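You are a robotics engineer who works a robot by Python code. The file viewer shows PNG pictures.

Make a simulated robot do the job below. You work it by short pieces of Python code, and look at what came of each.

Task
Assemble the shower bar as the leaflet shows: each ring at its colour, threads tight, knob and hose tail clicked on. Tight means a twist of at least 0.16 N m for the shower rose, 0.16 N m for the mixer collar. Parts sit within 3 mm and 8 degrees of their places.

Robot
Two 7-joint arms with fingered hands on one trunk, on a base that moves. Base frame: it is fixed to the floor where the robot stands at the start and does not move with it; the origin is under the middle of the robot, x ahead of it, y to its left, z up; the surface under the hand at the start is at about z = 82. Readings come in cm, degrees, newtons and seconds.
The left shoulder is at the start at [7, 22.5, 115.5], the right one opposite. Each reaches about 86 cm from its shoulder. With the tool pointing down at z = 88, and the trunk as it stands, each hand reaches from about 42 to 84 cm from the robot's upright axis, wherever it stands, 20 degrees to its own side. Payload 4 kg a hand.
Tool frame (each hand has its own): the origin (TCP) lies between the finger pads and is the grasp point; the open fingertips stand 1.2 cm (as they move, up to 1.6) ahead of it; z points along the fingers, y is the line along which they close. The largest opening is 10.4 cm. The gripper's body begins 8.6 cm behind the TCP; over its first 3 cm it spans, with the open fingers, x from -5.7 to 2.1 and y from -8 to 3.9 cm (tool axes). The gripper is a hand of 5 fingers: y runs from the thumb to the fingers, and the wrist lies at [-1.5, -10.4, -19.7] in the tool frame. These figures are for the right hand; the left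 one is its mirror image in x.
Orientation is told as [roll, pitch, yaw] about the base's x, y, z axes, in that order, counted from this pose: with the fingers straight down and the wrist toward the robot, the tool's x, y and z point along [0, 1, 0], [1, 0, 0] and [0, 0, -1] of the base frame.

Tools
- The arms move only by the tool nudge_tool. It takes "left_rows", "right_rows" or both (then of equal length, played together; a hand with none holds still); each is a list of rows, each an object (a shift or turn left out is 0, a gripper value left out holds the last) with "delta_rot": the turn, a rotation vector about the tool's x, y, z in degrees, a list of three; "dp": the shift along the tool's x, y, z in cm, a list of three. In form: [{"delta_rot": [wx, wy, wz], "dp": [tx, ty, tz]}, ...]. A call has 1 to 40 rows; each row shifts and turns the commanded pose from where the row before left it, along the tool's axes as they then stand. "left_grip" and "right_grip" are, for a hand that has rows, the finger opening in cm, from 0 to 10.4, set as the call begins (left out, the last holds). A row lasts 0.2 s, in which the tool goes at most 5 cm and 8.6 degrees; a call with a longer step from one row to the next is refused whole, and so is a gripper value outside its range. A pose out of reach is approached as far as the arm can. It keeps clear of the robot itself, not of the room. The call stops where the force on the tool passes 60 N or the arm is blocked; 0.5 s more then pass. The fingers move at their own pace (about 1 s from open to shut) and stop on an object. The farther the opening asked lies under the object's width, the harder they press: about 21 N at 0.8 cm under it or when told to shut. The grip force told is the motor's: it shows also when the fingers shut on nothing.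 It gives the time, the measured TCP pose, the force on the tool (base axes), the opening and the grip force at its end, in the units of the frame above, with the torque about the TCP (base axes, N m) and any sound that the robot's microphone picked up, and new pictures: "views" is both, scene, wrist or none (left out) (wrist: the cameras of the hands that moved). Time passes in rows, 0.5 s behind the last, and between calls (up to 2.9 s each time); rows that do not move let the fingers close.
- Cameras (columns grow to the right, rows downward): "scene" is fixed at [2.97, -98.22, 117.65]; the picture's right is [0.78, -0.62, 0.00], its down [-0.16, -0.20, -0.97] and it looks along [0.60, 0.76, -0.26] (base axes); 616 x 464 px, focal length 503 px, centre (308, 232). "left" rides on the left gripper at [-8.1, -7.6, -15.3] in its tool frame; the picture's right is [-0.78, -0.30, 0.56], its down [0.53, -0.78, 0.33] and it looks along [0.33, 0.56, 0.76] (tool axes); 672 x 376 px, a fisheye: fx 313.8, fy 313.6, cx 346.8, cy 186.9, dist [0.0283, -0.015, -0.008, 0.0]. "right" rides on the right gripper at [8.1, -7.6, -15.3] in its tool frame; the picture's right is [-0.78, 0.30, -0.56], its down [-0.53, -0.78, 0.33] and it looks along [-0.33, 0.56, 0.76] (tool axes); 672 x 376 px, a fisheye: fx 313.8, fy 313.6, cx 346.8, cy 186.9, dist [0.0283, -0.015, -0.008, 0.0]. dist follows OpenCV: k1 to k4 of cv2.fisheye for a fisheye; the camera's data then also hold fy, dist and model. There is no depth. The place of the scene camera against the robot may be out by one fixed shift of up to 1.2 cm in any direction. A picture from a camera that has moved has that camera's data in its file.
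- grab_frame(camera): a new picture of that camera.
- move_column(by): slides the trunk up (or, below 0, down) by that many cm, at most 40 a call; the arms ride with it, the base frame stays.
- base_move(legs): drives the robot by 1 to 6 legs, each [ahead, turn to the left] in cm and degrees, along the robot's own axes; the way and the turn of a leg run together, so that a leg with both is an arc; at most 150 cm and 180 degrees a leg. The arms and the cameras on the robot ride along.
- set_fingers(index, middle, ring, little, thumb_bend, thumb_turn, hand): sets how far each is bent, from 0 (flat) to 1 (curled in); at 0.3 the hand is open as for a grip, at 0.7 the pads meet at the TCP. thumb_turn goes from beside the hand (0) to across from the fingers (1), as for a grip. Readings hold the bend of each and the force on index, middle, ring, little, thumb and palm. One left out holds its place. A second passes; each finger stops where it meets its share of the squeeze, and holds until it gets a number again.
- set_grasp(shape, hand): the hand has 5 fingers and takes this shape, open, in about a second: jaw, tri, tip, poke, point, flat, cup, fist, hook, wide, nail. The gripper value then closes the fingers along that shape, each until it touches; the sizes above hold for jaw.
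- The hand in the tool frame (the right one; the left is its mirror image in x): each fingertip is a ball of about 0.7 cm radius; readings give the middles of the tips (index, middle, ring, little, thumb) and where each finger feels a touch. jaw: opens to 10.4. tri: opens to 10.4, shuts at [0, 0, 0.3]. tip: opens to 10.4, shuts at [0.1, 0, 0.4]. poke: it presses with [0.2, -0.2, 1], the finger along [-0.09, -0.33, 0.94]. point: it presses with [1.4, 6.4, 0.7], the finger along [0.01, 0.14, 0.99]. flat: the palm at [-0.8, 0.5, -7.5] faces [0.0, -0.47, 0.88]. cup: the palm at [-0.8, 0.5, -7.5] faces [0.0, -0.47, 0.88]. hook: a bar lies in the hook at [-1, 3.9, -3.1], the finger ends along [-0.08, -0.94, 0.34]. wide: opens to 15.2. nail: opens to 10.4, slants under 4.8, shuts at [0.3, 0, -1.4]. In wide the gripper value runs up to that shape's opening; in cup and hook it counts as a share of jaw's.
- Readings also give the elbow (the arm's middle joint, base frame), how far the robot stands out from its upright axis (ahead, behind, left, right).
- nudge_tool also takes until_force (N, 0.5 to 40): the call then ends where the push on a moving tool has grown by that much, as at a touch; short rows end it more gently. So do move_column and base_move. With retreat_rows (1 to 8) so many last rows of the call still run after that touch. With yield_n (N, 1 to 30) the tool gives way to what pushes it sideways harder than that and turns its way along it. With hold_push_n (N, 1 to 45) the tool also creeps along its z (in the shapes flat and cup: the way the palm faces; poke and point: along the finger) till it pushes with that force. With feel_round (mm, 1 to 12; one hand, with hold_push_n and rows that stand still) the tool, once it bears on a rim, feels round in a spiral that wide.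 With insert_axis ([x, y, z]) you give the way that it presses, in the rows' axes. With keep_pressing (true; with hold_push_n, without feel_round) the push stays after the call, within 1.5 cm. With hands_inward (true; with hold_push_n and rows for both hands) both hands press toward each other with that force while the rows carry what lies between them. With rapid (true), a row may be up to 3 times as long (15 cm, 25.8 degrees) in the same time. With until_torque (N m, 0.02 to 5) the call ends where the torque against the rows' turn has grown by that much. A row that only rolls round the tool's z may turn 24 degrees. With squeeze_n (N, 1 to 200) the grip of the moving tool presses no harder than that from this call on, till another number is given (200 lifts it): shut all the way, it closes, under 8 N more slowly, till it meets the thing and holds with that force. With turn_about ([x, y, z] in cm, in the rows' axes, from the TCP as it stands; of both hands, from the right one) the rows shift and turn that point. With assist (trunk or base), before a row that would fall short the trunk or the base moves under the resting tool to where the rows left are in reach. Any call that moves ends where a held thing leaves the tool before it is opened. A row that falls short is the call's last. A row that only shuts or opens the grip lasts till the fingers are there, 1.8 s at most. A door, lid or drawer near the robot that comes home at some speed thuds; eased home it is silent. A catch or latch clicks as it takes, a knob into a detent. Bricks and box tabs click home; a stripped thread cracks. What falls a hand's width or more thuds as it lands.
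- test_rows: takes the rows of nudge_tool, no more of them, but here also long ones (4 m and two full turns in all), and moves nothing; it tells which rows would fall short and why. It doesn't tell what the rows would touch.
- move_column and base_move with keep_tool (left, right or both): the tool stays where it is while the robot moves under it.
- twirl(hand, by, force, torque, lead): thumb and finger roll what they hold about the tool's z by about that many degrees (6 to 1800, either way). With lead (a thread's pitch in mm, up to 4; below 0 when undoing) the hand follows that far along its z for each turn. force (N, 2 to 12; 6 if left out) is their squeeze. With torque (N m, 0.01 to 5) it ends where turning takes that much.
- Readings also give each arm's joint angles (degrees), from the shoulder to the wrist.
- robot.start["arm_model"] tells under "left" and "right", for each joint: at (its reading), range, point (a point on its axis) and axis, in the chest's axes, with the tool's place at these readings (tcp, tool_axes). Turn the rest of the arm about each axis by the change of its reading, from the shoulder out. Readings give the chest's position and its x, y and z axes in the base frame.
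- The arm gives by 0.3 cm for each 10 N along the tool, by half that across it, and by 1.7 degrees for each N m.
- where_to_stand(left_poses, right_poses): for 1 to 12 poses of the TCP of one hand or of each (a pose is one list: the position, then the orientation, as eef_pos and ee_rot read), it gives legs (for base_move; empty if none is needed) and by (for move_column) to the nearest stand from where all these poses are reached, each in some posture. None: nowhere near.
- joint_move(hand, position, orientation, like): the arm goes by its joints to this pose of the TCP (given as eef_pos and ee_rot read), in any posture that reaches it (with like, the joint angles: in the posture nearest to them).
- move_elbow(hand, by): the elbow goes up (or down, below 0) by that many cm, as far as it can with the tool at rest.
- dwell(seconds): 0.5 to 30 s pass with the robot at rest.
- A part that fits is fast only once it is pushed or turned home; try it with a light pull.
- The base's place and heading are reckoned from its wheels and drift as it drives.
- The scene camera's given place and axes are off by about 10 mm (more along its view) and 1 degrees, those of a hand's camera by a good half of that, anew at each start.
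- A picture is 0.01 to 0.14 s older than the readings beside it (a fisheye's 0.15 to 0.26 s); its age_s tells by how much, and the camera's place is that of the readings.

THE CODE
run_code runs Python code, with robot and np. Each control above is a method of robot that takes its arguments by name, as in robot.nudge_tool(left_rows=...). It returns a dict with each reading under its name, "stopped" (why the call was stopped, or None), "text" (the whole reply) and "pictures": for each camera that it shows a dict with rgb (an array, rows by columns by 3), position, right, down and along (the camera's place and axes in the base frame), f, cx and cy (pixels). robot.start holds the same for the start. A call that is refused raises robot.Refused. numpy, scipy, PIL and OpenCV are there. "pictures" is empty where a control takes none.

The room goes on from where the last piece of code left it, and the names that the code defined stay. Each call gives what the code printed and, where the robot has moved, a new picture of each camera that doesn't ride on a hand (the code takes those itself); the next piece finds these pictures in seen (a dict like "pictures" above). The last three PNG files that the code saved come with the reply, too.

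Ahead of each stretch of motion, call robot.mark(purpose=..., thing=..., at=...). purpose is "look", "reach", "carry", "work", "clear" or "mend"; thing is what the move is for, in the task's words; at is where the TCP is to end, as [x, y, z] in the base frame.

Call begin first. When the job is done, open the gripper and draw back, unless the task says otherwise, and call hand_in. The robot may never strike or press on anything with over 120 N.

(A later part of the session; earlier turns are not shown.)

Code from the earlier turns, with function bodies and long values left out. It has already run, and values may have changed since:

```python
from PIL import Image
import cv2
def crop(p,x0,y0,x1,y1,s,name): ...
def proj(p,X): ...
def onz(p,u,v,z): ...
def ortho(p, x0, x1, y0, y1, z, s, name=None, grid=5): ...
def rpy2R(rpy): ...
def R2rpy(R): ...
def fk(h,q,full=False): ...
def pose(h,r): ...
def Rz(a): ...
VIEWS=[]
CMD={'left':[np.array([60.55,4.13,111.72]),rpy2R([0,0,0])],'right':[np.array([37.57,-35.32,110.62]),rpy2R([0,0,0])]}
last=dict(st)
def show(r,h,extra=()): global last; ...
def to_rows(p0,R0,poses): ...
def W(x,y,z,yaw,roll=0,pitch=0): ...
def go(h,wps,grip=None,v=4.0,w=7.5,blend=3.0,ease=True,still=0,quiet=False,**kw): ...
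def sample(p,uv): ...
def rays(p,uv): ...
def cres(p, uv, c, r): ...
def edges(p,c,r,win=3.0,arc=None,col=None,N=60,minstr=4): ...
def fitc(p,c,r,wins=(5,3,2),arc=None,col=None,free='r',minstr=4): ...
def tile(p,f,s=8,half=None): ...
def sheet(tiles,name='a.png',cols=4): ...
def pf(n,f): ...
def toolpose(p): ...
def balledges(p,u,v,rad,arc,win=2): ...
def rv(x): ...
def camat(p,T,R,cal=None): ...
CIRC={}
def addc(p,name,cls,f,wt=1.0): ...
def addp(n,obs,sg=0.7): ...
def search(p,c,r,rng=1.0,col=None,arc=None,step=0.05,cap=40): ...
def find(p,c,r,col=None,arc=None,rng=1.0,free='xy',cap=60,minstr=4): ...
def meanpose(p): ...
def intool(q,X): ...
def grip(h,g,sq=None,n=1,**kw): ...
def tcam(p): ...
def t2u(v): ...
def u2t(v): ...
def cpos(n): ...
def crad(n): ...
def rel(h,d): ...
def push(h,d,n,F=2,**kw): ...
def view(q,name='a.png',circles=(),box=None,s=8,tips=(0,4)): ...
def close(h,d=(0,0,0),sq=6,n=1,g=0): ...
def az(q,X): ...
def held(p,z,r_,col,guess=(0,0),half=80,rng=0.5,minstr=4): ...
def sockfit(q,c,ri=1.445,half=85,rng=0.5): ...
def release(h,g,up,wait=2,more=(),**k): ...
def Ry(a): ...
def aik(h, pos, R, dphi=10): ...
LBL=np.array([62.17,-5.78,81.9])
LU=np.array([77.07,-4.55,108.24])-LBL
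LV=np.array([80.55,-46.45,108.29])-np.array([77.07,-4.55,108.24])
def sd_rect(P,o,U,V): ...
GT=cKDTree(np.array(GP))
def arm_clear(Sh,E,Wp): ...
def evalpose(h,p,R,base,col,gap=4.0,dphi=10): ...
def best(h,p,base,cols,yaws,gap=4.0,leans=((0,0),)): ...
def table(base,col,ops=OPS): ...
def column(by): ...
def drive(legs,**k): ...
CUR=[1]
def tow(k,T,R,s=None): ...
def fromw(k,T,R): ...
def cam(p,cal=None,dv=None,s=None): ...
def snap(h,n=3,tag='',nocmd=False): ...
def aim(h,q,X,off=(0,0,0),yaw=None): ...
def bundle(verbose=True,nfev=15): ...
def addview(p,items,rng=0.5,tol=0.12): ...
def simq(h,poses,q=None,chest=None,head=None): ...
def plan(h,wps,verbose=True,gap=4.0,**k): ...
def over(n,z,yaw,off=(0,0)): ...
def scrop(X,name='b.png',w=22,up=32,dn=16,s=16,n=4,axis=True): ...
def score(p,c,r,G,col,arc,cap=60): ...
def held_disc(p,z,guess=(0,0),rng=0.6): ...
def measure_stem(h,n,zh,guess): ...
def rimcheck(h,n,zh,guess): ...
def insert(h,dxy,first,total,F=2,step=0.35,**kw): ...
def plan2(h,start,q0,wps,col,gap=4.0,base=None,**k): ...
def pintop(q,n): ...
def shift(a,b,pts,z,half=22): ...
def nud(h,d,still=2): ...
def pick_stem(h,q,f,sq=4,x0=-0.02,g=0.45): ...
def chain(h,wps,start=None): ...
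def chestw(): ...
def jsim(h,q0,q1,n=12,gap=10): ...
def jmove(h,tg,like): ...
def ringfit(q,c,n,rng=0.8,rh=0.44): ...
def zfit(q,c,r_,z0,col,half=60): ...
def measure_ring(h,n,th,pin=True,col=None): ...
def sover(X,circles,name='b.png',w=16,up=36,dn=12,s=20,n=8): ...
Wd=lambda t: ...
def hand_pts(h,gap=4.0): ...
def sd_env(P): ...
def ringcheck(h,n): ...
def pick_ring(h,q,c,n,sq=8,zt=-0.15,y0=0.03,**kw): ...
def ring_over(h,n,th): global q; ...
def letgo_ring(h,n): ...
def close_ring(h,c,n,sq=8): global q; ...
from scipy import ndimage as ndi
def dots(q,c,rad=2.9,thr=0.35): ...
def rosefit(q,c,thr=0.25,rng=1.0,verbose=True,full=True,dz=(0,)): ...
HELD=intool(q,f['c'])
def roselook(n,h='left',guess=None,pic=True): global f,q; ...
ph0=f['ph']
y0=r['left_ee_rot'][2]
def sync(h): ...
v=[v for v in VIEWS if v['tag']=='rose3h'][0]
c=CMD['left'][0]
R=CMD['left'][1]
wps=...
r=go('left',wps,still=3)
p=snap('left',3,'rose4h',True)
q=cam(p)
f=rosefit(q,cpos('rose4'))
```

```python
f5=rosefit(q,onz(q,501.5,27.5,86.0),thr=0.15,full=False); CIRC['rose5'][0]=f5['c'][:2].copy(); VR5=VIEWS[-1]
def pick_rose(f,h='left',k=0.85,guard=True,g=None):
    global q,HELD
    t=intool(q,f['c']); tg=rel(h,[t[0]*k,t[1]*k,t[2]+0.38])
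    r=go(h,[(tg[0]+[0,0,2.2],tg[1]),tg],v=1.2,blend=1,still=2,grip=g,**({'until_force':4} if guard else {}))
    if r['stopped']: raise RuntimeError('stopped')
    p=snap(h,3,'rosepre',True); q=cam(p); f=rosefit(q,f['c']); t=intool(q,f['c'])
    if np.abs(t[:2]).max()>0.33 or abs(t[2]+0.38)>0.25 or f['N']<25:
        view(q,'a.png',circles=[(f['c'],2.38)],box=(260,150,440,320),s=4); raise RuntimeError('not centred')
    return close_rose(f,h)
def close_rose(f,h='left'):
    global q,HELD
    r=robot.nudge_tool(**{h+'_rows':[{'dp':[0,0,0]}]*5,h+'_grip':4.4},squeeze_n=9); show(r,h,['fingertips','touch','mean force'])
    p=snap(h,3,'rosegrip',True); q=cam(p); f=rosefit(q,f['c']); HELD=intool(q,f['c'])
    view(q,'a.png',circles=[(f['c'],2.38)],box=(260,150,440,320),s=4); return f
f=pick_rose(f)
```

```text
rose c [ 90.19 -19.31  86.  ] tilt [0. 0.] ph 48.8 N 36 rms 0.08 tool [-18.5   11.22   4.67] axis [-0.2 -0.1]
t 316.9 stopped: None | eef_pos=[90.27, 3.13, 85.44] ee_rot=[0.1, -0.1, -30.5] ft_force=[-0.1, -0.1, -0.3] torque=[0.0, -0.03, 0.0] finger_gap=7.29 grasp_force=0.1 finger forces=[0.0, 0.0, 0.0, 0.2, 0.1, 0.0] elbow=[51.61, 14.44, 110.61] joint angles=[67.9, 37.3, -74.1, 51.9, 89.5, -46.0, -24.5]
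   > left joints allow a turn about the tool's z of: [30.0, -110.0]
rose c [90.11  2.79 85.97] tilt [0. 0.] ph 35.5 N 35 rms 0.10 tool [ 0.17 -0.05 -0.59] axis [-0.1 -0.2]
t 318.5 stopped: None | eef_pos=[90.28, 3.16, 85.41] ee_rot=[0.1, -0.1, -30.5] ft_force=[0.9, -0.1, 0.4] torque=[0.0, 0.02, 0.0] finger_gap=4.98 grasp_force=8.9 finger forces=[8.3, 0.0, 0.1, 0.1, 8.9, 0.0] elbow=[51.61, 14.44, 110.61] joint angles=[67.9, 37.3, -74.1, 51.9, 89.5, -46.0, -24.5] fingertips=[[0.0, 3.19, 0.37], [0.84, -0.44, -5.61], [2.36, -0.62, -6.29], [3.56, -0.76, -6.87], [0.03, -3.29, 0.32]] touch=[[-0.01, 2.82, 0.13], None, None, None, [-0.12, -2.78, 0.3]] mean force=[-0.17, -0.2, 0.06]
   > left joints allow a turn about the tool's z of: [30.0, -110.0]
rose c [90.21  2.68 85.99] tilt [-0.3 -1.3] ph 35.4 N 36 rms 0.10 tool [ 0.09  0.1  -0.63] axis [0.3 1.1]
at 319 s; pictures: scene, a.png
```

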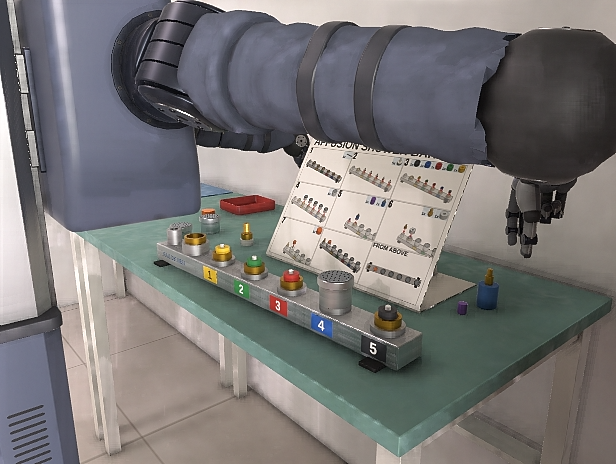

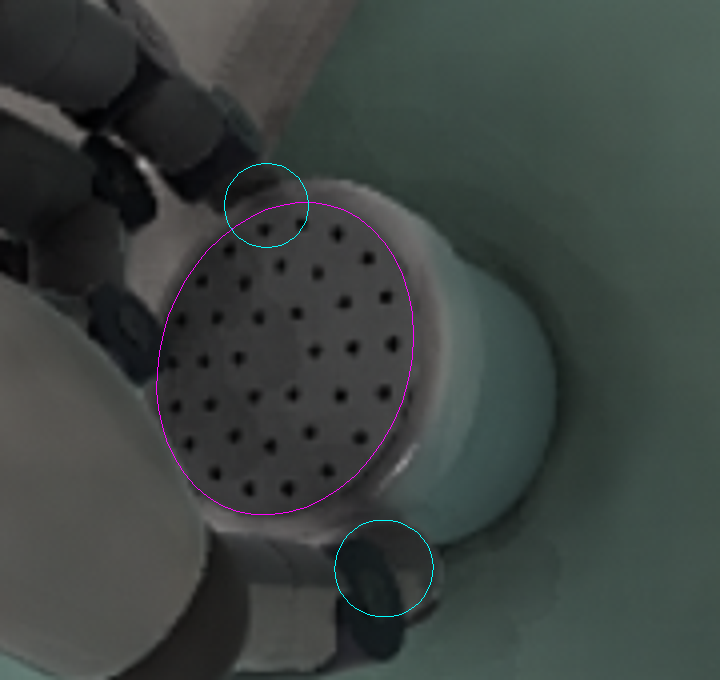

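```python
sync('left'); CMD['left'][1]=rpy2R([0,0,-30.4])
robot.mark(purpose='carry',thing='shower rose',at=[51.05,-53.98,91.2])
c=CMD['left'][0]
wps=[(c+[-0.5,0.4,4],CMD['left'][1]),W(83,8,93.5,-30),W(68,9.5,96,-40),W(56,-3,97,-60),W(54,-26,97,-80),over('S5',97,-85,HELD[:2]),over('S5',93.4,-85,HELD[:2])]
plan('left',wps,gap=5.6)
r=go('left',wps,still=3)
f=roselook('S5'); print(q['T']-CMD['left'][0])
```

```text
sync [90.07  2.77 85.41] [  0.1  -0.1 -30.4]
rows 27 err 0.00 arm clear 10.2@0 hand 0.7@0 pt11 margin j4 6 end q [ 70. -12. -87.  93.  59. -62.  19.] elbow [ 56. -13. 110.] | every row is in reach
t 324.6 stopped: None | eef_pos=[51.1, -53.68, 93.46] ee_rot=[0.0, -0.2, -84.8] ft_force=[-0.3, -0.8, -0.4] torque=[-0.02, 0.03, 0.04] finger_gap=4.87 grasp_force=8.8 finger forces=[7.4, 0.0, 0.0, 0.0, 8.1, 0.1] elbow=[56.66, -12.18, 111.31] joint angles=[73.1, -11.7, -89.5, 92.6, 60.8, -59.6, 21.5]
   > left joints allow a turn about the tool's z of: [50.0, -40.0]
rose c [ 51.21 -54.25  94.14] tilt [-3.7 -0.8] ph 41.2 N 36 rms 0.13 tool [ 0.08  0.09 -0.66] axis [0.4 3.6]
map [-0.06 -0.2   5.54] rose-map [ 0.16 -0.26  6.21]
[ 0.17 -0.27  0.08]
at 325 s; pictures: scene, a.png, b.png
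```

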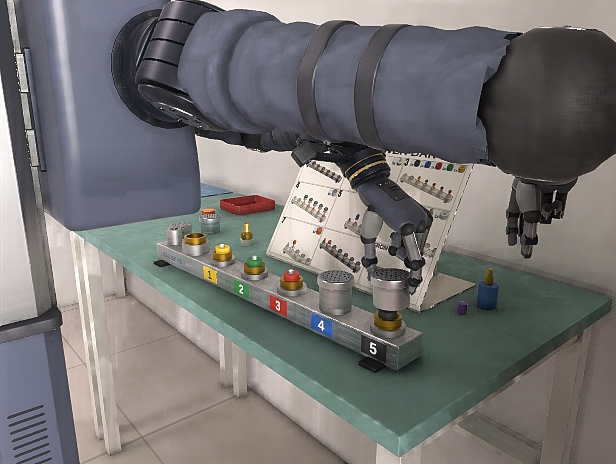

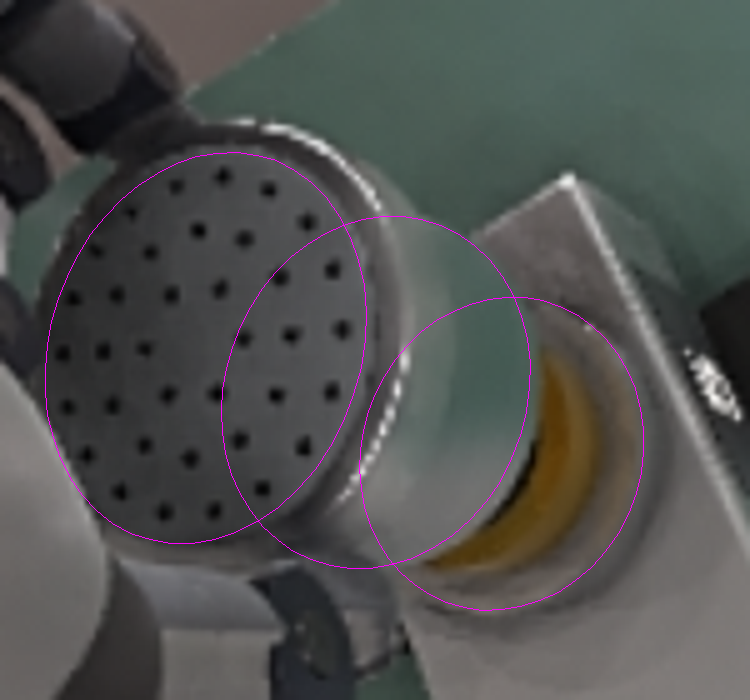

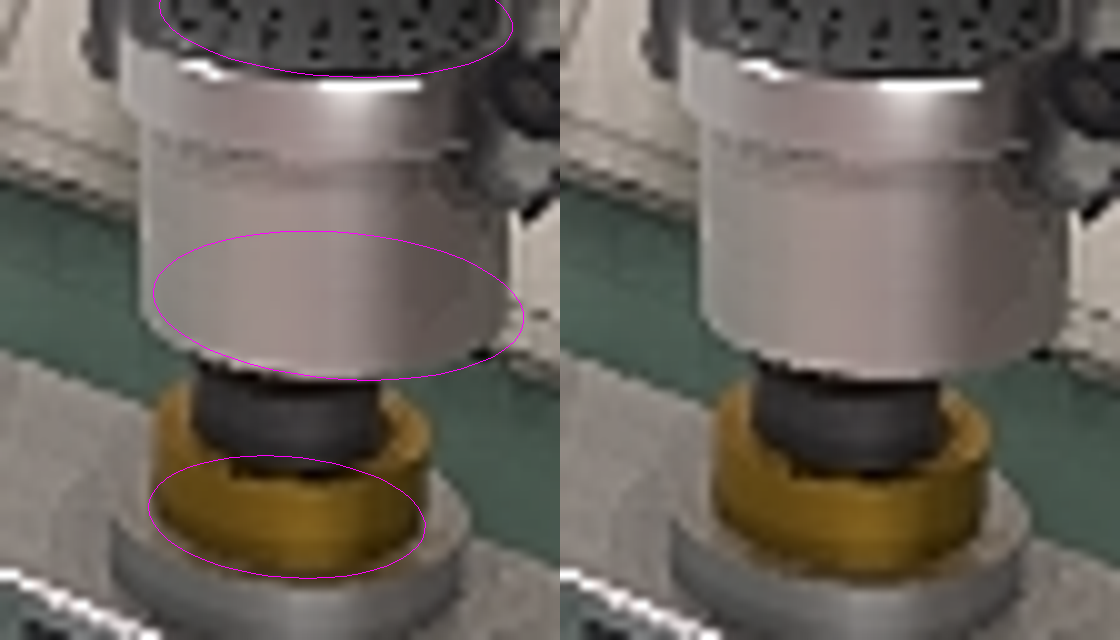

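```python
r=go('left',[rel('left',[-0.08,-0.42,0.5]),rel('left',[-0.08,-0.42,1.5])],v=0.6,blend=0.3,still=2)
def mouth(n):
    b=intool(q,f['c']-4.2*f['n']); m=intool(q,cpos(n)); print('mouth',b.round(2),'map',m.round(2),'mouth-map',(b-m).round(2)); return b-m
f=roselook('S5'); d=mouth('S5')
```

```text
t 325.9 stopped: None | eef_pos=[51.06, -53.08, 91.85] ee_rot=[0.0, -0.2, -84.8] ft_force=[0.3, 0.5, -0.7] torque=[-0.01, 0.0, 0.02] finger_gap=4.8 grasp_force=9.8 finger forces=[7.2, 0.0, 0.1, 0.0, 7.9, 0.0] elbow=[56.92, -11.85, 110.2] joint angles=[71.5, -10.6, -91.0, 93.2, 59.1, -58.4, 21.6]
   > left joints allow a turn about the tool's z of: [50.0, -40.0]
rose c [ 51.11 -53.56  92.47] tilt [-4.1 -1.3] ph 40.9 N 36 rms 0.12 tool [ 0.08  0.04 -0.66] axis [0.8 4. ]
map [-0.03  0.45  3.87] rose-map [0.06 0.43 4.53]
mouth [0.14 0.34 3.53] map [-0.03  0.45  3.87] mouth-map [ 0.17 -0.11 -0.34]
at 326 s; pictures: scene, a.png, b.png
```

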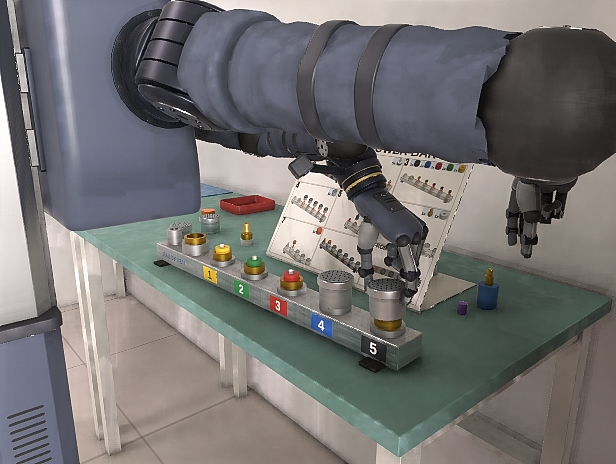

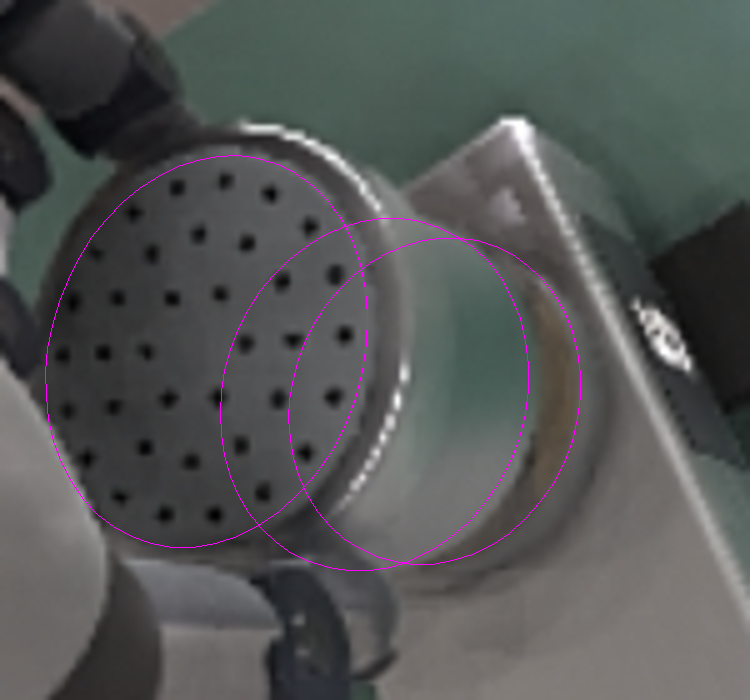

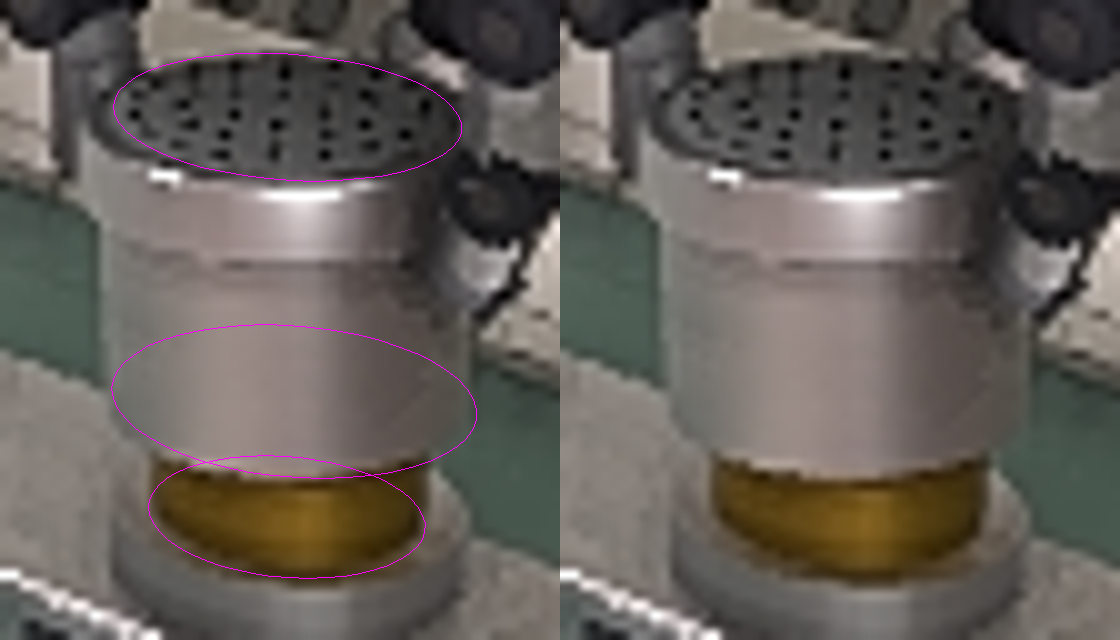

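```python
def seq(h,rows,F=3.5):
    r=robot.nudge_tool(**{h+'_rows':[{'dp':[float(x) for x in d]} for d in rows]},until_force=F); r['text']='\n'.join(l for l in r['text'].split('\n') if not l.startswith('stopped in')); show(r,h,['touch']); R=CMD[h][1]; T=tow(CUR[0],*pose(h,last))[0]; CMD[h]=[T,R]; return r
r=seq('left',[[-0.04,0.1,0.1],[0,0,0.15],[0,0,0.15],[0,0,0.15],[0,0.05,0.12],[0,0.07,0.12],[0,0.06,0.12]]+[[0,0,0.12]]*4)
f=roselook('S5'); d=mouth('S5')
```

```text
t 328.0 stopped: stopped in row 8 (left hand): the force on the tool changed by as much as was asked; the commanded pose now lies on the row's line, as far along as the tool got | eef_pos=[51.13, -53.25, 91.13] ee_rot=[0.1, -0.1, -84.8] ft_force=[0.1, 2.4, 0.9] torque=[0.11, 0.02, -0.01] finger_gap=4.82 grasp_force=9.3 finger forces=[7.3, 0.1, 0.0, 0.0, 9.2, 0.0] elbow=[56.59, -11.95, 110.21] joint angles=[72.0, -11.0, -92.1, 92.5, 59.3, -57.3, 22.0] touch=[[0.04, 2.64, 0.01], None, None, None, [-0.01, -2.77, 0.33]]
   > left joints allow a turn about the tool's z of: [50.0, -40.0]
rose c [ 51.13 -53.75  91.73] tilt [-5.7 -1.5] ph 40.5 N 36 rms 0.10 tool [ 0.09 -0.05 -0.68] axis [0.8 5.7]
map [-0.02  0.17  3.11] rose-map [0.09 0.23 3.79]
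mouth [0.15 0.37 3.5 ] map [-0.02  0.17  3.11] mouth-map [0.17 0.2  0.39]
at 328 s; pictures: scene, a.png, b.png
```

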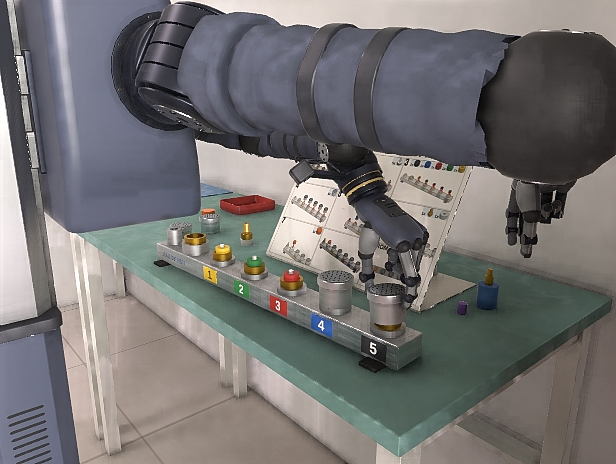

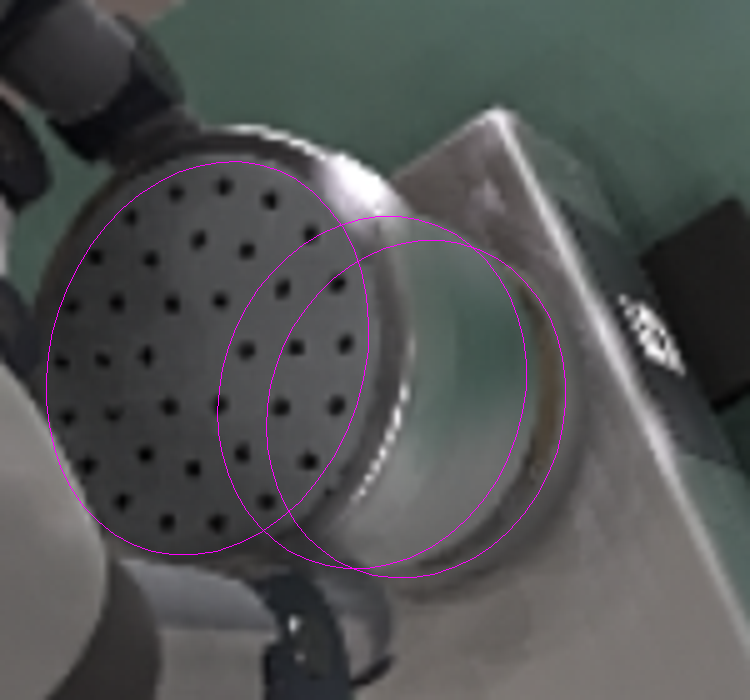

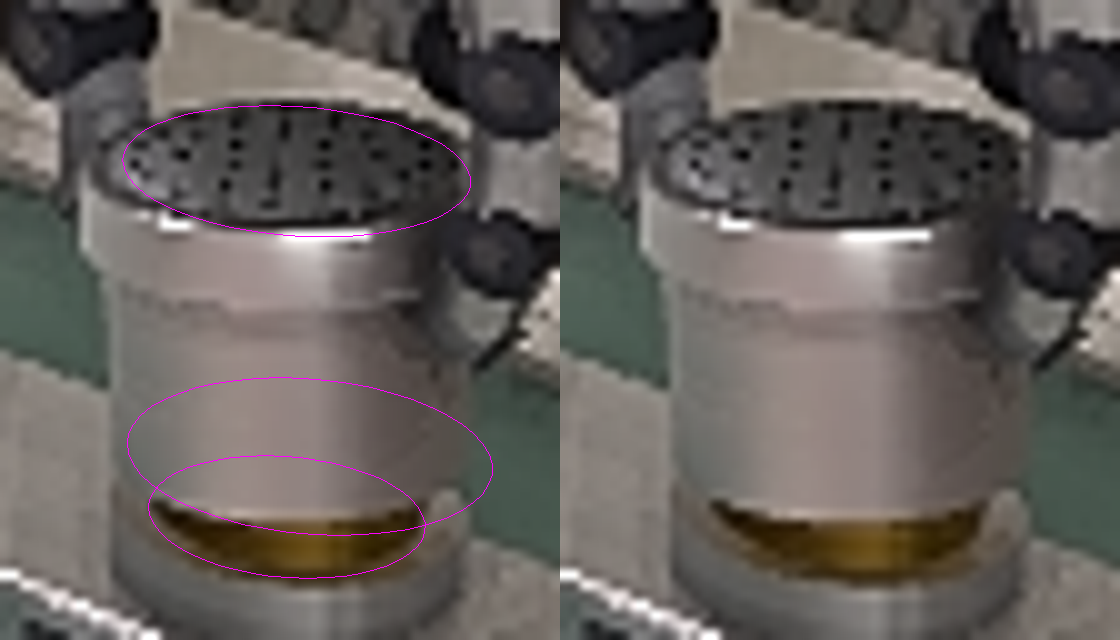

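```python
r=robot.nudge_tool(left_rows=[{'dp':[0,0,0]}]*3,left_grip=6.6); show(r,'left',['fingertips'])
f=roselook('S5',guess=f['c']-[0,0,0.1]); d=mouth('S5')
```

```text
t 329.6 stopped: None | eef_pos=[51.0, -53.31, 91.15] ee_rot=[0.0, -0.2, -84.8] ft_force=[0.3, -0.2, -0.3] torque=[0.03, -0.02, 0.05] finger_gap=6.71 grasp_force=0.1 finger forces=[0.0, 0.1, 0.0, 0.0, 0.1, 0.1] elbow=[56.48, -12.17, 110.15] joint angles=[71.9, -11.0, -92.1, 92.5, 59.2, -57.1, 22.0] fingertips=[[-0.02, 4.06, 0.47], [0.88, -0.26, -4.7], [2.45, -0.69, -5.64], [3.57, -0.75, -6.19], [0.04, -4.11, 0.37]]
   > left joints allow a turn about the tool's z of: [50.0, -40.0]
rose c [ 51.11 -54.04  91.57] tilt [-0.1  0.1] ph 39.9 N 35 rms 0.13 tool [ 0.19  0.26 -0.5 ] axis [-0.  -0.1]
map [0.14 0.19 3.13] rose-map [ 0.06 -0.06  3.63]
mouth [0.19 0.25 3.7 ] map [0.14 0.19 3.13] mouth-map [0.05 0.06 0.57]
at 330 s; pictures: scene, a.png, b.png
```

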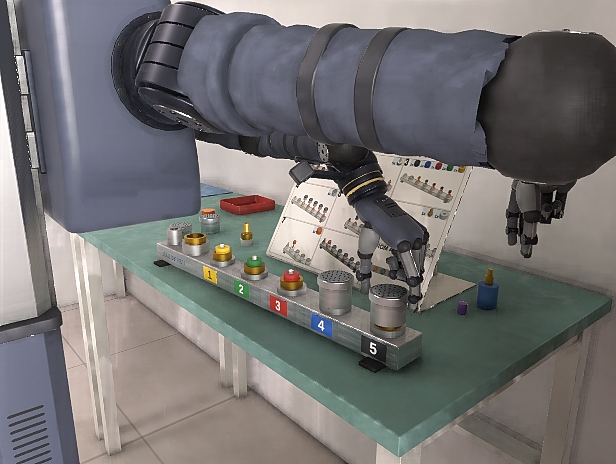

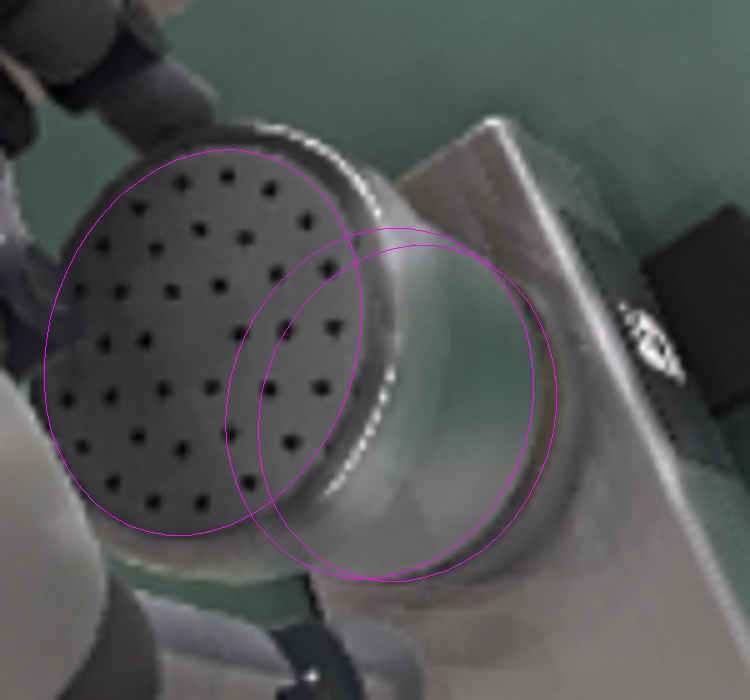

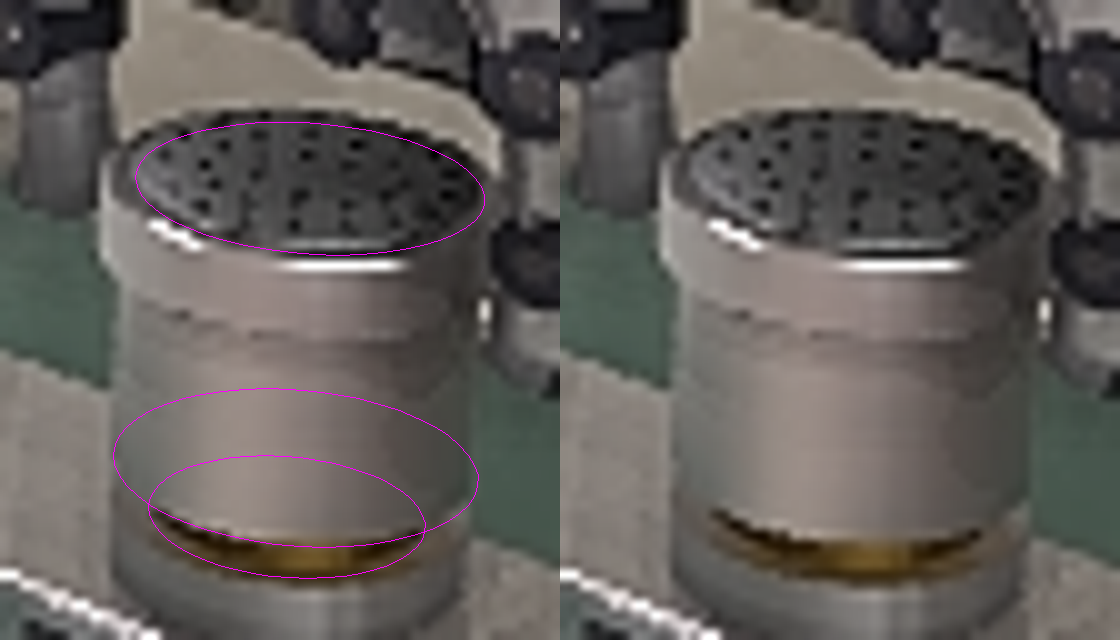

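```python
robot.mark(purpose='work',thing='shower rose',at=[51.05,-53.98,90.7])
nud('left',[0.13,0.15,-0.2],still=1)
f=roselook('S5',guess=f['c'],pic=False); t=intool(q,f['c'])
assert np.abs(t[:2]).max()<0.25
def screw(n,by=1000,h='left',torque=0.23):
    global f
    z0=last[h+'_eef_pos'][2]
    r=robot.twirl(hand=h,by=by,force=8,torque=torque,lead=2.5); show(r,h,['fingertips'])
    sync(h); f=roselook(n,h,guess=f['c']-[0,0,z0-r[h+'_eef_pos'][2]]); return r
r=screw('S5')
```

```text
nudged [ 0.13  0.15 -0.2 ] None
rose c [ 51.31 -54.21  91.7 ] tilt [-0.3 -0.3] ph 40.0 N 35 rms 0.10 tool [ 0.08  0.2  -0.52] axis [0.2 0.1]
map [-0.17 -0.06  3.24] rose-map [ 0.26 -0.22  3.76]
t 380.5 stopped: the twist at the wrist rose to the torque asked for | eef_pos=[51.27, -53.42, 90.66] ee_rot=[0.2, -0.1, -85.0] ft_force=[0.8, 0.7, -0.3] torque=[0.01, -0.01, 0.01] finger_gap=6.44 grasp_force=0.1 finger forces=[0.0, 0.0, 0.0, 0.0, 0.0, 0.0] elbow=[56.68, -12.24, 109.98] joint angles=[71.5, -11.2, -92.4, 91.6, 59.2, -56.6, 21.2] fingertips=[[-0.78, 3.52, 0.41], [0.86, -0.23, -5.19], [2.49, -0.6, -5.84], [3.68, -0.64, -6.5], [0.89, -3.64, 0.31]]
   > fingers rolled: 806.0
   > strokes: 24
   > stopped: the twist at the wrist rose to the torque asked for
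sync [ 51.17 -53.88  90.66] [  0.2  -0.1 -84.9]
rose c [ 51.23 -53.98  91.02] tilt [-0.1 -0.1] ph 40.0 N 36 rms 0.10 tool [ 0.03  0.09 -0.41] axis [-0.1 -0. ]
map [-0.16  0.07  2.67] rose-map [0.18 0.01 3.08]
at 380 s; pictures: scene, a.png, b.png
```

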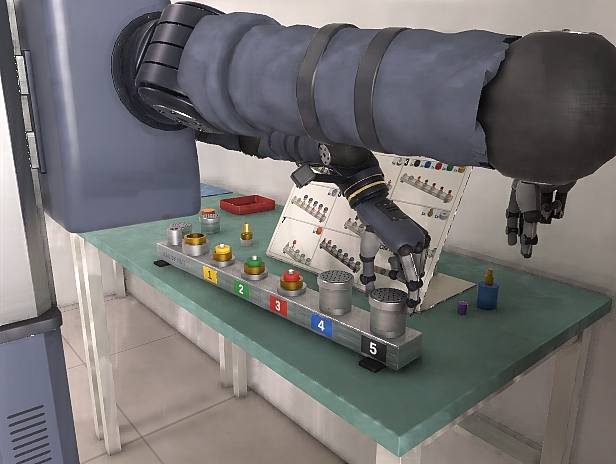

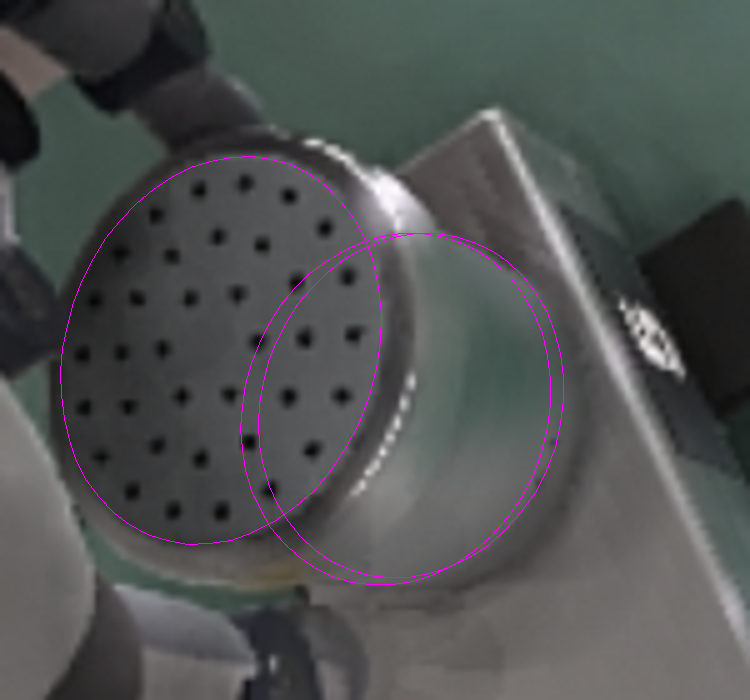

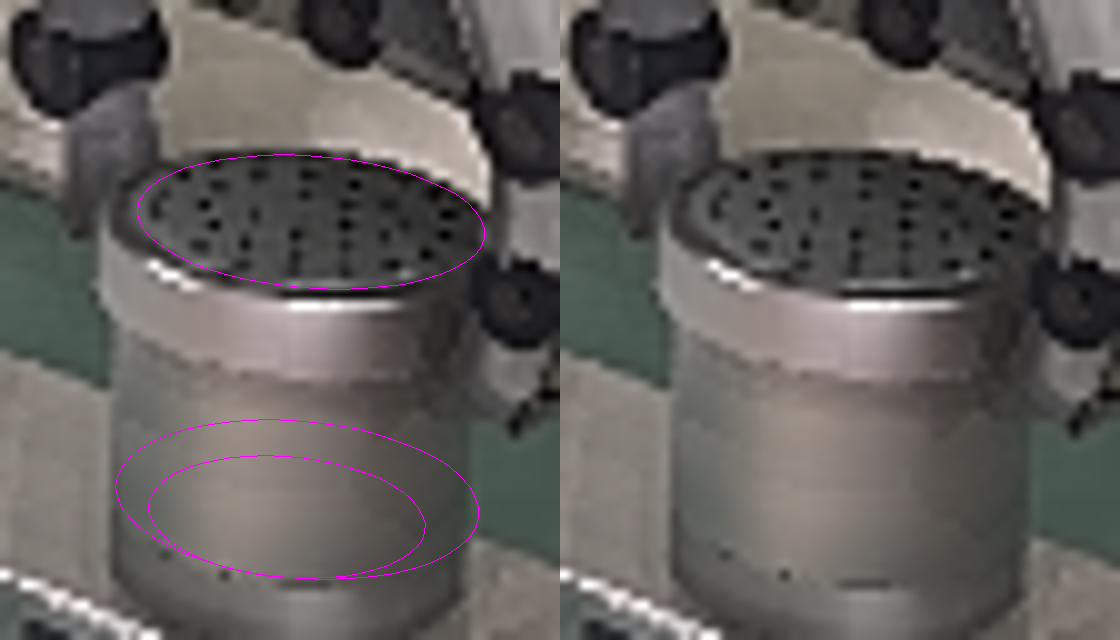

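```python
print(CIRC['rose5'])
for bx in (28,30,32,34):
    for col in (5,10,15):
        print(bx,col,best('left',[90.19,-19.31,85.7],(bx,-27.1,0.5),[col],range(-100,-49,5),gap=7.0))
ops=[('left','S3',(*CIRC['S3'][0],91.3)),('left','S2',(*CIRC['S2'][0],91.3)),('left','S1',(*CIRC['S1'][0],91.3)),('left','mix',(45.48,-4.76,91)),('left','inlet',(44.49,3.67,92)),('left','R1',(51.9,16.2,85.7)),('left','R2',(61.7,20.3,85.7)),('left','collar',(77.88,4.88,84)),('left','tail',(63.4,4.66,85)),('left','knob',(68,33,84)),('right','purple',(71.5,-52,83.5)),('right','cart',(77.3,-53,87)),('right','mix',(45.48,-4.76,92)),('right','inlet',(44.49,3.67,90))]
for bx in (6,10,14):
  print('--- base x',bx)
  for h,n,p_ in ops:
    ys=range(-135,46,15) if h=='left' else range(-30,136,15)
    o=[(y,best(h,p_,(bx,-27.1,0.5),[5],[y],gap=5)) for y in ys]
    print(h,n,' '.join('%d:%.0f'%(y,b[0]) for y,b in o if b is not None))
```

```text
[array([ 90.19, -19.31]), 'rose']
28 5 (0.7, 5, -85, (0, 0), 0.7, 0.9, [92, 17, -130, 57, 160, -44, -81], [67, 4, 120])
28 10 (1.0, 10, -85, (0, 0), 1.0, 0.9, [86, 15, -129, 50, 161, -44, -86], [67, 3, 122])
28 15 (0.8, 15, -90, (0, 0), 0.8, 1.0, [78, -17, 134, 34, -87, -69, -121], [66, -12, 122])
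30 5 (1.5, 5, -85, (0, 0), 1.5, 0.9, [94, 20, -131, 65, 158, -40, -80], [68, 5, 122])
30 10 (1.5, 10, -85, (0, 0), 1.7, 0.9, [88, 17, -130, 59, 159, -39, -84], [69, 4, 123])
30 15 (1.4, 15, -85, (0, 0), 1.4, 0.9, [77, 17, -120, 50, 148, -42, -84], [68, 4, 122])
32 5 (1.8, 5, -80, (0, 0), 1.9, 0.8, [97, 23, -132, 74, 154, -32, -71], [70, 7, 123])
32 10 (1.8, 10, -80, (0, 0), 2.2, 0.8, [90, 21, -132, 69, 156, -30, -77], [70, 6, 124])
32 15 (1.8, 15, -80, (0, 0), 1.8, 0.8, [79, 21, -121, 62, 143, -33, -74], [69, 6, 123])
34 5 (1.9, 5, -80, (0, 0), 2.1, 0.8, [93, 29, -123, 80, 135, -32, -58], [70, 10, 121])
34 10 (1.9, 10, -80, (0, 0), 2.3, 0.8, [86, 27, -122, 75, 136, -30, -63], [71, 9, 122])
34 15 (1.9, 15, -80, (0, 0), 1.8, 0.8, [74, 26, -111, 68, 125, -33, -63], [70, 9, 121])
--- base x 6
left S3 -135:6 -120:6 -105:6 -90:6 -75:6 -60:6 -45:6 -30:6 -15:6 0:6 15:6 30:5 45:4
left S2 -135:6 -120:6 -105:6 -90:6 -75:6 -60:6 -45:6 -30:5 -15:5 0:6 15:6 30:6 45:5
left S1 -135:6 -120:6 -105:6 -90:6 -75:6 -60:5 -45:4 -30:2 -15:2 0:2 15:2 30:4 45:5
left mix -135:6 -120:6 -105:6 -90:6 -75:6 -60:6 -45:4 -30:2 -15:1 0:0 15:0 30:1 45:2
left inlet -135:6 -120:6 -105:6 -90:6 -75:6 -60:6 -45:5 -30:4 -15:2 0:1 15:0 30:0 45:1
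left R1 -135:6 -120:6 -105:6 -90:6 -75:6 -60:6 -45:6 -30:6 -15:6 0:6 15:6 30:6 45:6
left R2 -90:6 -75:6 -60:6 -45:6 -30:6 -15:6 0:6 15:6 30:6 45:6
left collar -45:6 -30:6 -15:5 0:2 15:0 30:-0 45:1
left tail -135:5 -120:5 -105:6 -90:6 -75:6 -60:6 -45:6 -30:6 -15:6 0:6 15:6 30:6 45:6
left knob -15:4 0:6 15:6 30:6 45:6
right purple -30:2 -15:3 0:4 15:3 30:3 45:2 60:2 75:2 90:2
right cart -30:2 -15:4 0:4 15:5 30:6 45:5 60:5
right mix 0:1 15:3 30:4 45:6 60:6 75:6 90:6 105:6 120:5 135:4
right inlet 45:1 60:2 75:2 90:2 105:1
--- base x 10
left S3 -135:6 -120:6 -105:6 -90:6 -75:6 -60:6 -45:6 -30:6 -15:6 0:6 15:6 30:4 45:4
left S2 -135:6 -120:6 -105:6 -90:6 -75:6 -60:4 -45:3 -30:3 -15:3 0:4 15:5 30:6 45:3
left S1 -135:6 -120:6 -105:6 -90:6 -75:4 -60:2 -45:1 15:0 30:2 45:3
left mix -135:6 -120:6 -105:6 -90:6 -75:5 -60:3 -45:1
left inlet -135:6 -120:6 -105:6 -90:6 -75:6 -60:5 -45:3 -30:2
left R1 -135:6 -120:6 -105:6 -90:6 -75:6 -60:6 -45:6 -30:6 -15:6 0:6 15:6 30:6 45:6
left R2 -135:4 -120:6 -105:6 -90:6 -75:6 -60:6 -45:6 -30:6 -15:6 0:6 15:6 30:6 45:6
left collar -60:6 -45:6 -30:6 -15:5 0:2 15:0 30:-0 45:1
left tail -135:5 -120:5 -105:6 -90:6 -75:6 -60:6 -45:6 -30:6 -15:6 0:6 15:6 30:6 45:6
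left knob -30:6 -15:6 0:6 15:6 30:6 45:6
right purple -30:2 -15:3 0:4 15:3 30:3 45:2 60:2 75:2 90:2 105:1
right cart -30:2 -15:4 0:4 15:5 30:6 45:5 60:5 75:4
right mix 0:1 15:2 30:4 45:5 60:6 75:6 90:6 105:6 120:6 135:4
right inlet 45:0 60:1 75:2 90:2 105:2 120:0
--- base x 14
left S3 -135:6 -120:6 -105:6 -90:6 -75:6 -60:6 -45:5 -30:5 -15:6 0:6 15:5 30:4 45:2
left S2 -135:6 -120:6 -105:6 -90:5 -75:3 -60:2 -45:1 -30:1 -15:1 0:2 15:3 30:4 45:1
left S1 -135:6 -120:6 -105:5 -90:3 -75:2 -60:0 45:1
left mix -135:6 -120:6 -105:6 -90:4 -75:2 -60:1
left inlet -135:6 -120:6 -105:6 -90:6 -75:4 -60:3 -45:1
left R1 -135:6 -120:6 -105:6 -90:6 -75:6 -60:6 -45:6 -30:6 -15:6 0:6 15:6 30:5 45:5
left R2 -135:6 -120:6 -105:6 -90:6 -75:6 -60:6 -45:6 -30:6 -15:6 0:6 15:6 30:6 45:6
left collar -90:3 -75:6 -60:6 -45:6 -30:6 -15:5 0:2 15:0 30:-0 45:1
left tail -135:5 -120:5 -105:6 -90:6 -75:6 -60:6 -45:6 -30:6 -15:6 0:6 15:6 30:6 45:6
left knob -45:6 -30:6 -15:6 0:6 15:6 30:6 45:6
right purple -30:2 -15:3 0:4 15:3 30:3 45:2 60:2 75:2 90:2 105:1 120:1 135:0
right cart -30:2 -15:4 0:4 15:5 30:6 45:5 60:5 75:4 90:4 105:4
right mix 15:2 30:3 45:4 60:6 75:6 90:6 105:6 120:6 135:5
right inlet 60:1 75:2 90:2 105:2 120:1
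at 380 s; pictures: none, as the robot has not moved
```

```python
c=CMD['left'][0]; R=CMD['left'][1]
for bx,col in ((31.5,5),(33,5),(35,5),(33,10),(35,10)):
    dx=bx-19.4
    w1=[(c+[0,0,4.8],R),W(54,-28,96,-80),W(56,-3,96.5,-60),W(85-dx,9,95-(col-5),-50)]
    print('base',bx,col); q1=plan2('left',CMD['left'],last['left_joint angles'],w1,5,gap=7)
    w2=[W(89,-2,92.5,-72),W(89.8,-10,90,-80),W(90.0,-19.3,89.5,-80),W(90.19,-19.3,85.7,-80)]
    q2=plan2('left',W(85,9,95,-50),q1,w2,col,gap=7,base=(bx,-27.1,0.5))
```

```text
base 31.5 5
rows 21 err 0.00 arm clear 13.7@3 hand 4.0@17 pt9 margin j4 7 end q [ 74.  72. -80.  92. 107. -54. -39.] elbow [ 38.  26. 118.]
rows 10 err 0.00 arm clear 0.3@9 hand 0.1@7 pt7 margin j4 53 end q [ 71.  30. -86.  73. 103. -53. -49.] elbow [ 66.  11. 111.]
base 33 5
rows 20 err 0.00 arm clear 13.8@3 hand 4.5@16 pt10 margin j4 7 end q [ 74.  74. -81.  95. 107. -53. -38.] elbow [ 36.  27. 118.]
rows 10 err 0.00 arm clear 0.8@9 hand 0.1@7 pt7 margin j4 50 end q [ 71.  32. -86.  77. 102. -51. -46.] elbow [ 67.  12. 111.]
base 35 5
rows 20 err 0.00 arm clear 13.7@3 hand 5.2@16 pt10 margin j4 7 end q [ 74.  78. -81. 100. 107. -52. -37.] elbow [ 34.  27. 118.]
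rows 10 err 0.00 arm clear 1.4@9 hand 0.1@7 pt7 margin j4 45 end q [ 71.  35. -87.  83.  99. -50. -42.] elbow [ 68.  13. 111.]
base 33 10
rows 21 err 0.00 arm clear 13.7@3 hand 3.7@17 pt9 margin j4 7 end q [ 70.  73. -83.  93. 108. -47. -42.] elbow [ 37.  26. 117.]
rows 10 err 0.00 arm clear 0.4@9 hand 0.1@7 pt7 margin j4 52 end q [ 67.  30. -88.  72. 103. -47. -51.] elbow [ 67.  10. 114.]
base 35 10
rows 20 err 0.00 arm clear 13.8@3 hand 4.3@16 pt10 margin j4 7 end q [ 69.  76. -84.  97. 107. -46. -41.] elbow [ 35.  27. 117.]
rows 10 err 0.00 arm clear 1.1@9 hand 0.1@7 pt7 margin j4 47 end q [ 67.  33. -89.  78. 100. -46. -47.] elbow [ 68.  12. 114.]
at 380 s; pictures: none, as the robot has not moved
```

```python
idx=[i for i,v in enumerate(VIEWS) if v['hand']=='left' and cam(v)['T'][0]>80]; print([(i,VIEWS[i]['tag'],cam(VIEWS[i])['T'].round(0).tolist(),round(R2rpy(cam(VIEWS[i])['R'])[2])) for i in idx])
def wallimg(q,d,s=5,y0=-25,y1=25,z0=84,z1=108):
    ys=np.arange(y1,y0,-1/s); zs=np.arange(z1,z0,-1/s); Z,Y=np.meshgrid(zs,ys,indexing='ij'); X=np.stack([96.25-0.039*Y+d,Y,Z],-1)
    uv=proj(q,X).astype(np.float32); return cv2.remap(q['_f'].mean(2),uv[...,0],uv[...,1],cv2.INTER_LINEAR)
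ims=[]
for i in idx[-8:]:
    a=wallimg(cam(VIEWS[i]),1.0); hp=ndi.gaussian_filter(a,1.5)-ndi.gaussian_filter(a,8); ims.append(Image.fromarray(np.clip(128+hp*30,0,255).astype(np.uint8)).convert('RGB').resize((500,240)))
sheet(ims,'a.png',cols=3)
print(GT.data.min(0),GT.data.max(0),LBL,LU,LV)
g=GT.data[GT.data[:,1]>-20]
for z in (83,88,93,98,101,104,107): k=np.abs(g[:,2]-z)<0.5; print(z,g[k].max(0) if k.any() else None)
```

```text
[(31, 'beforeD', [81.0, 7.0, 93.0], -78), (32, 'hoverD', [88.0, -6.0, 89.0], -76), (33, 'pre', [88.0, -6.0, 85.0], -76), (34, 'grip', [88.0, -6.0, 85.0], -76), (35, 'grip', [88.0, -6.0, 85.0], -76), (77, 'black', [83.0, 24.0, 91.0], -25), (78, 'black2', [83.0, 24.0, 87.0], -25), (79, 'pre', [82.0, 24.0, 84.0], -25), (80, 'grip', [82.0, 24.0, 84.0], -25), (95, 'rose3h', [83.0, 16.0, 90.0], -15), (96, 'rosepre', [83.0, 16.0, 86.0], -15), (97, 'rosegrip', [83.0, 16.0, 86.0], -15), (104, 'rose4h', [90.0, 2.0, 91.0], -30), (105, 'rosepre', [90.0, 3.0, 85.0], -30), (106, 'rosegrip', [90.0, 3.0, 85.0], -30)]
[ 62.83 -39.72  81.91] [ 83.92 -12.17 104.33] [62.17 -5.78 81.9 ] [14.9   1.23 26.34] [  3.48 -41.9    0.05]
83 [ 80.98 -12.23  83.31]
88 [ 80.2  -12.3   87.51]
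93 [ 78.63 -12.43  93.1 ]
98 None
101 [ 75.49 -12.69 101.5 ]
104 [ 75.5 -12.7 104.3]
107 None
at 380 s; pictures: a.png
```

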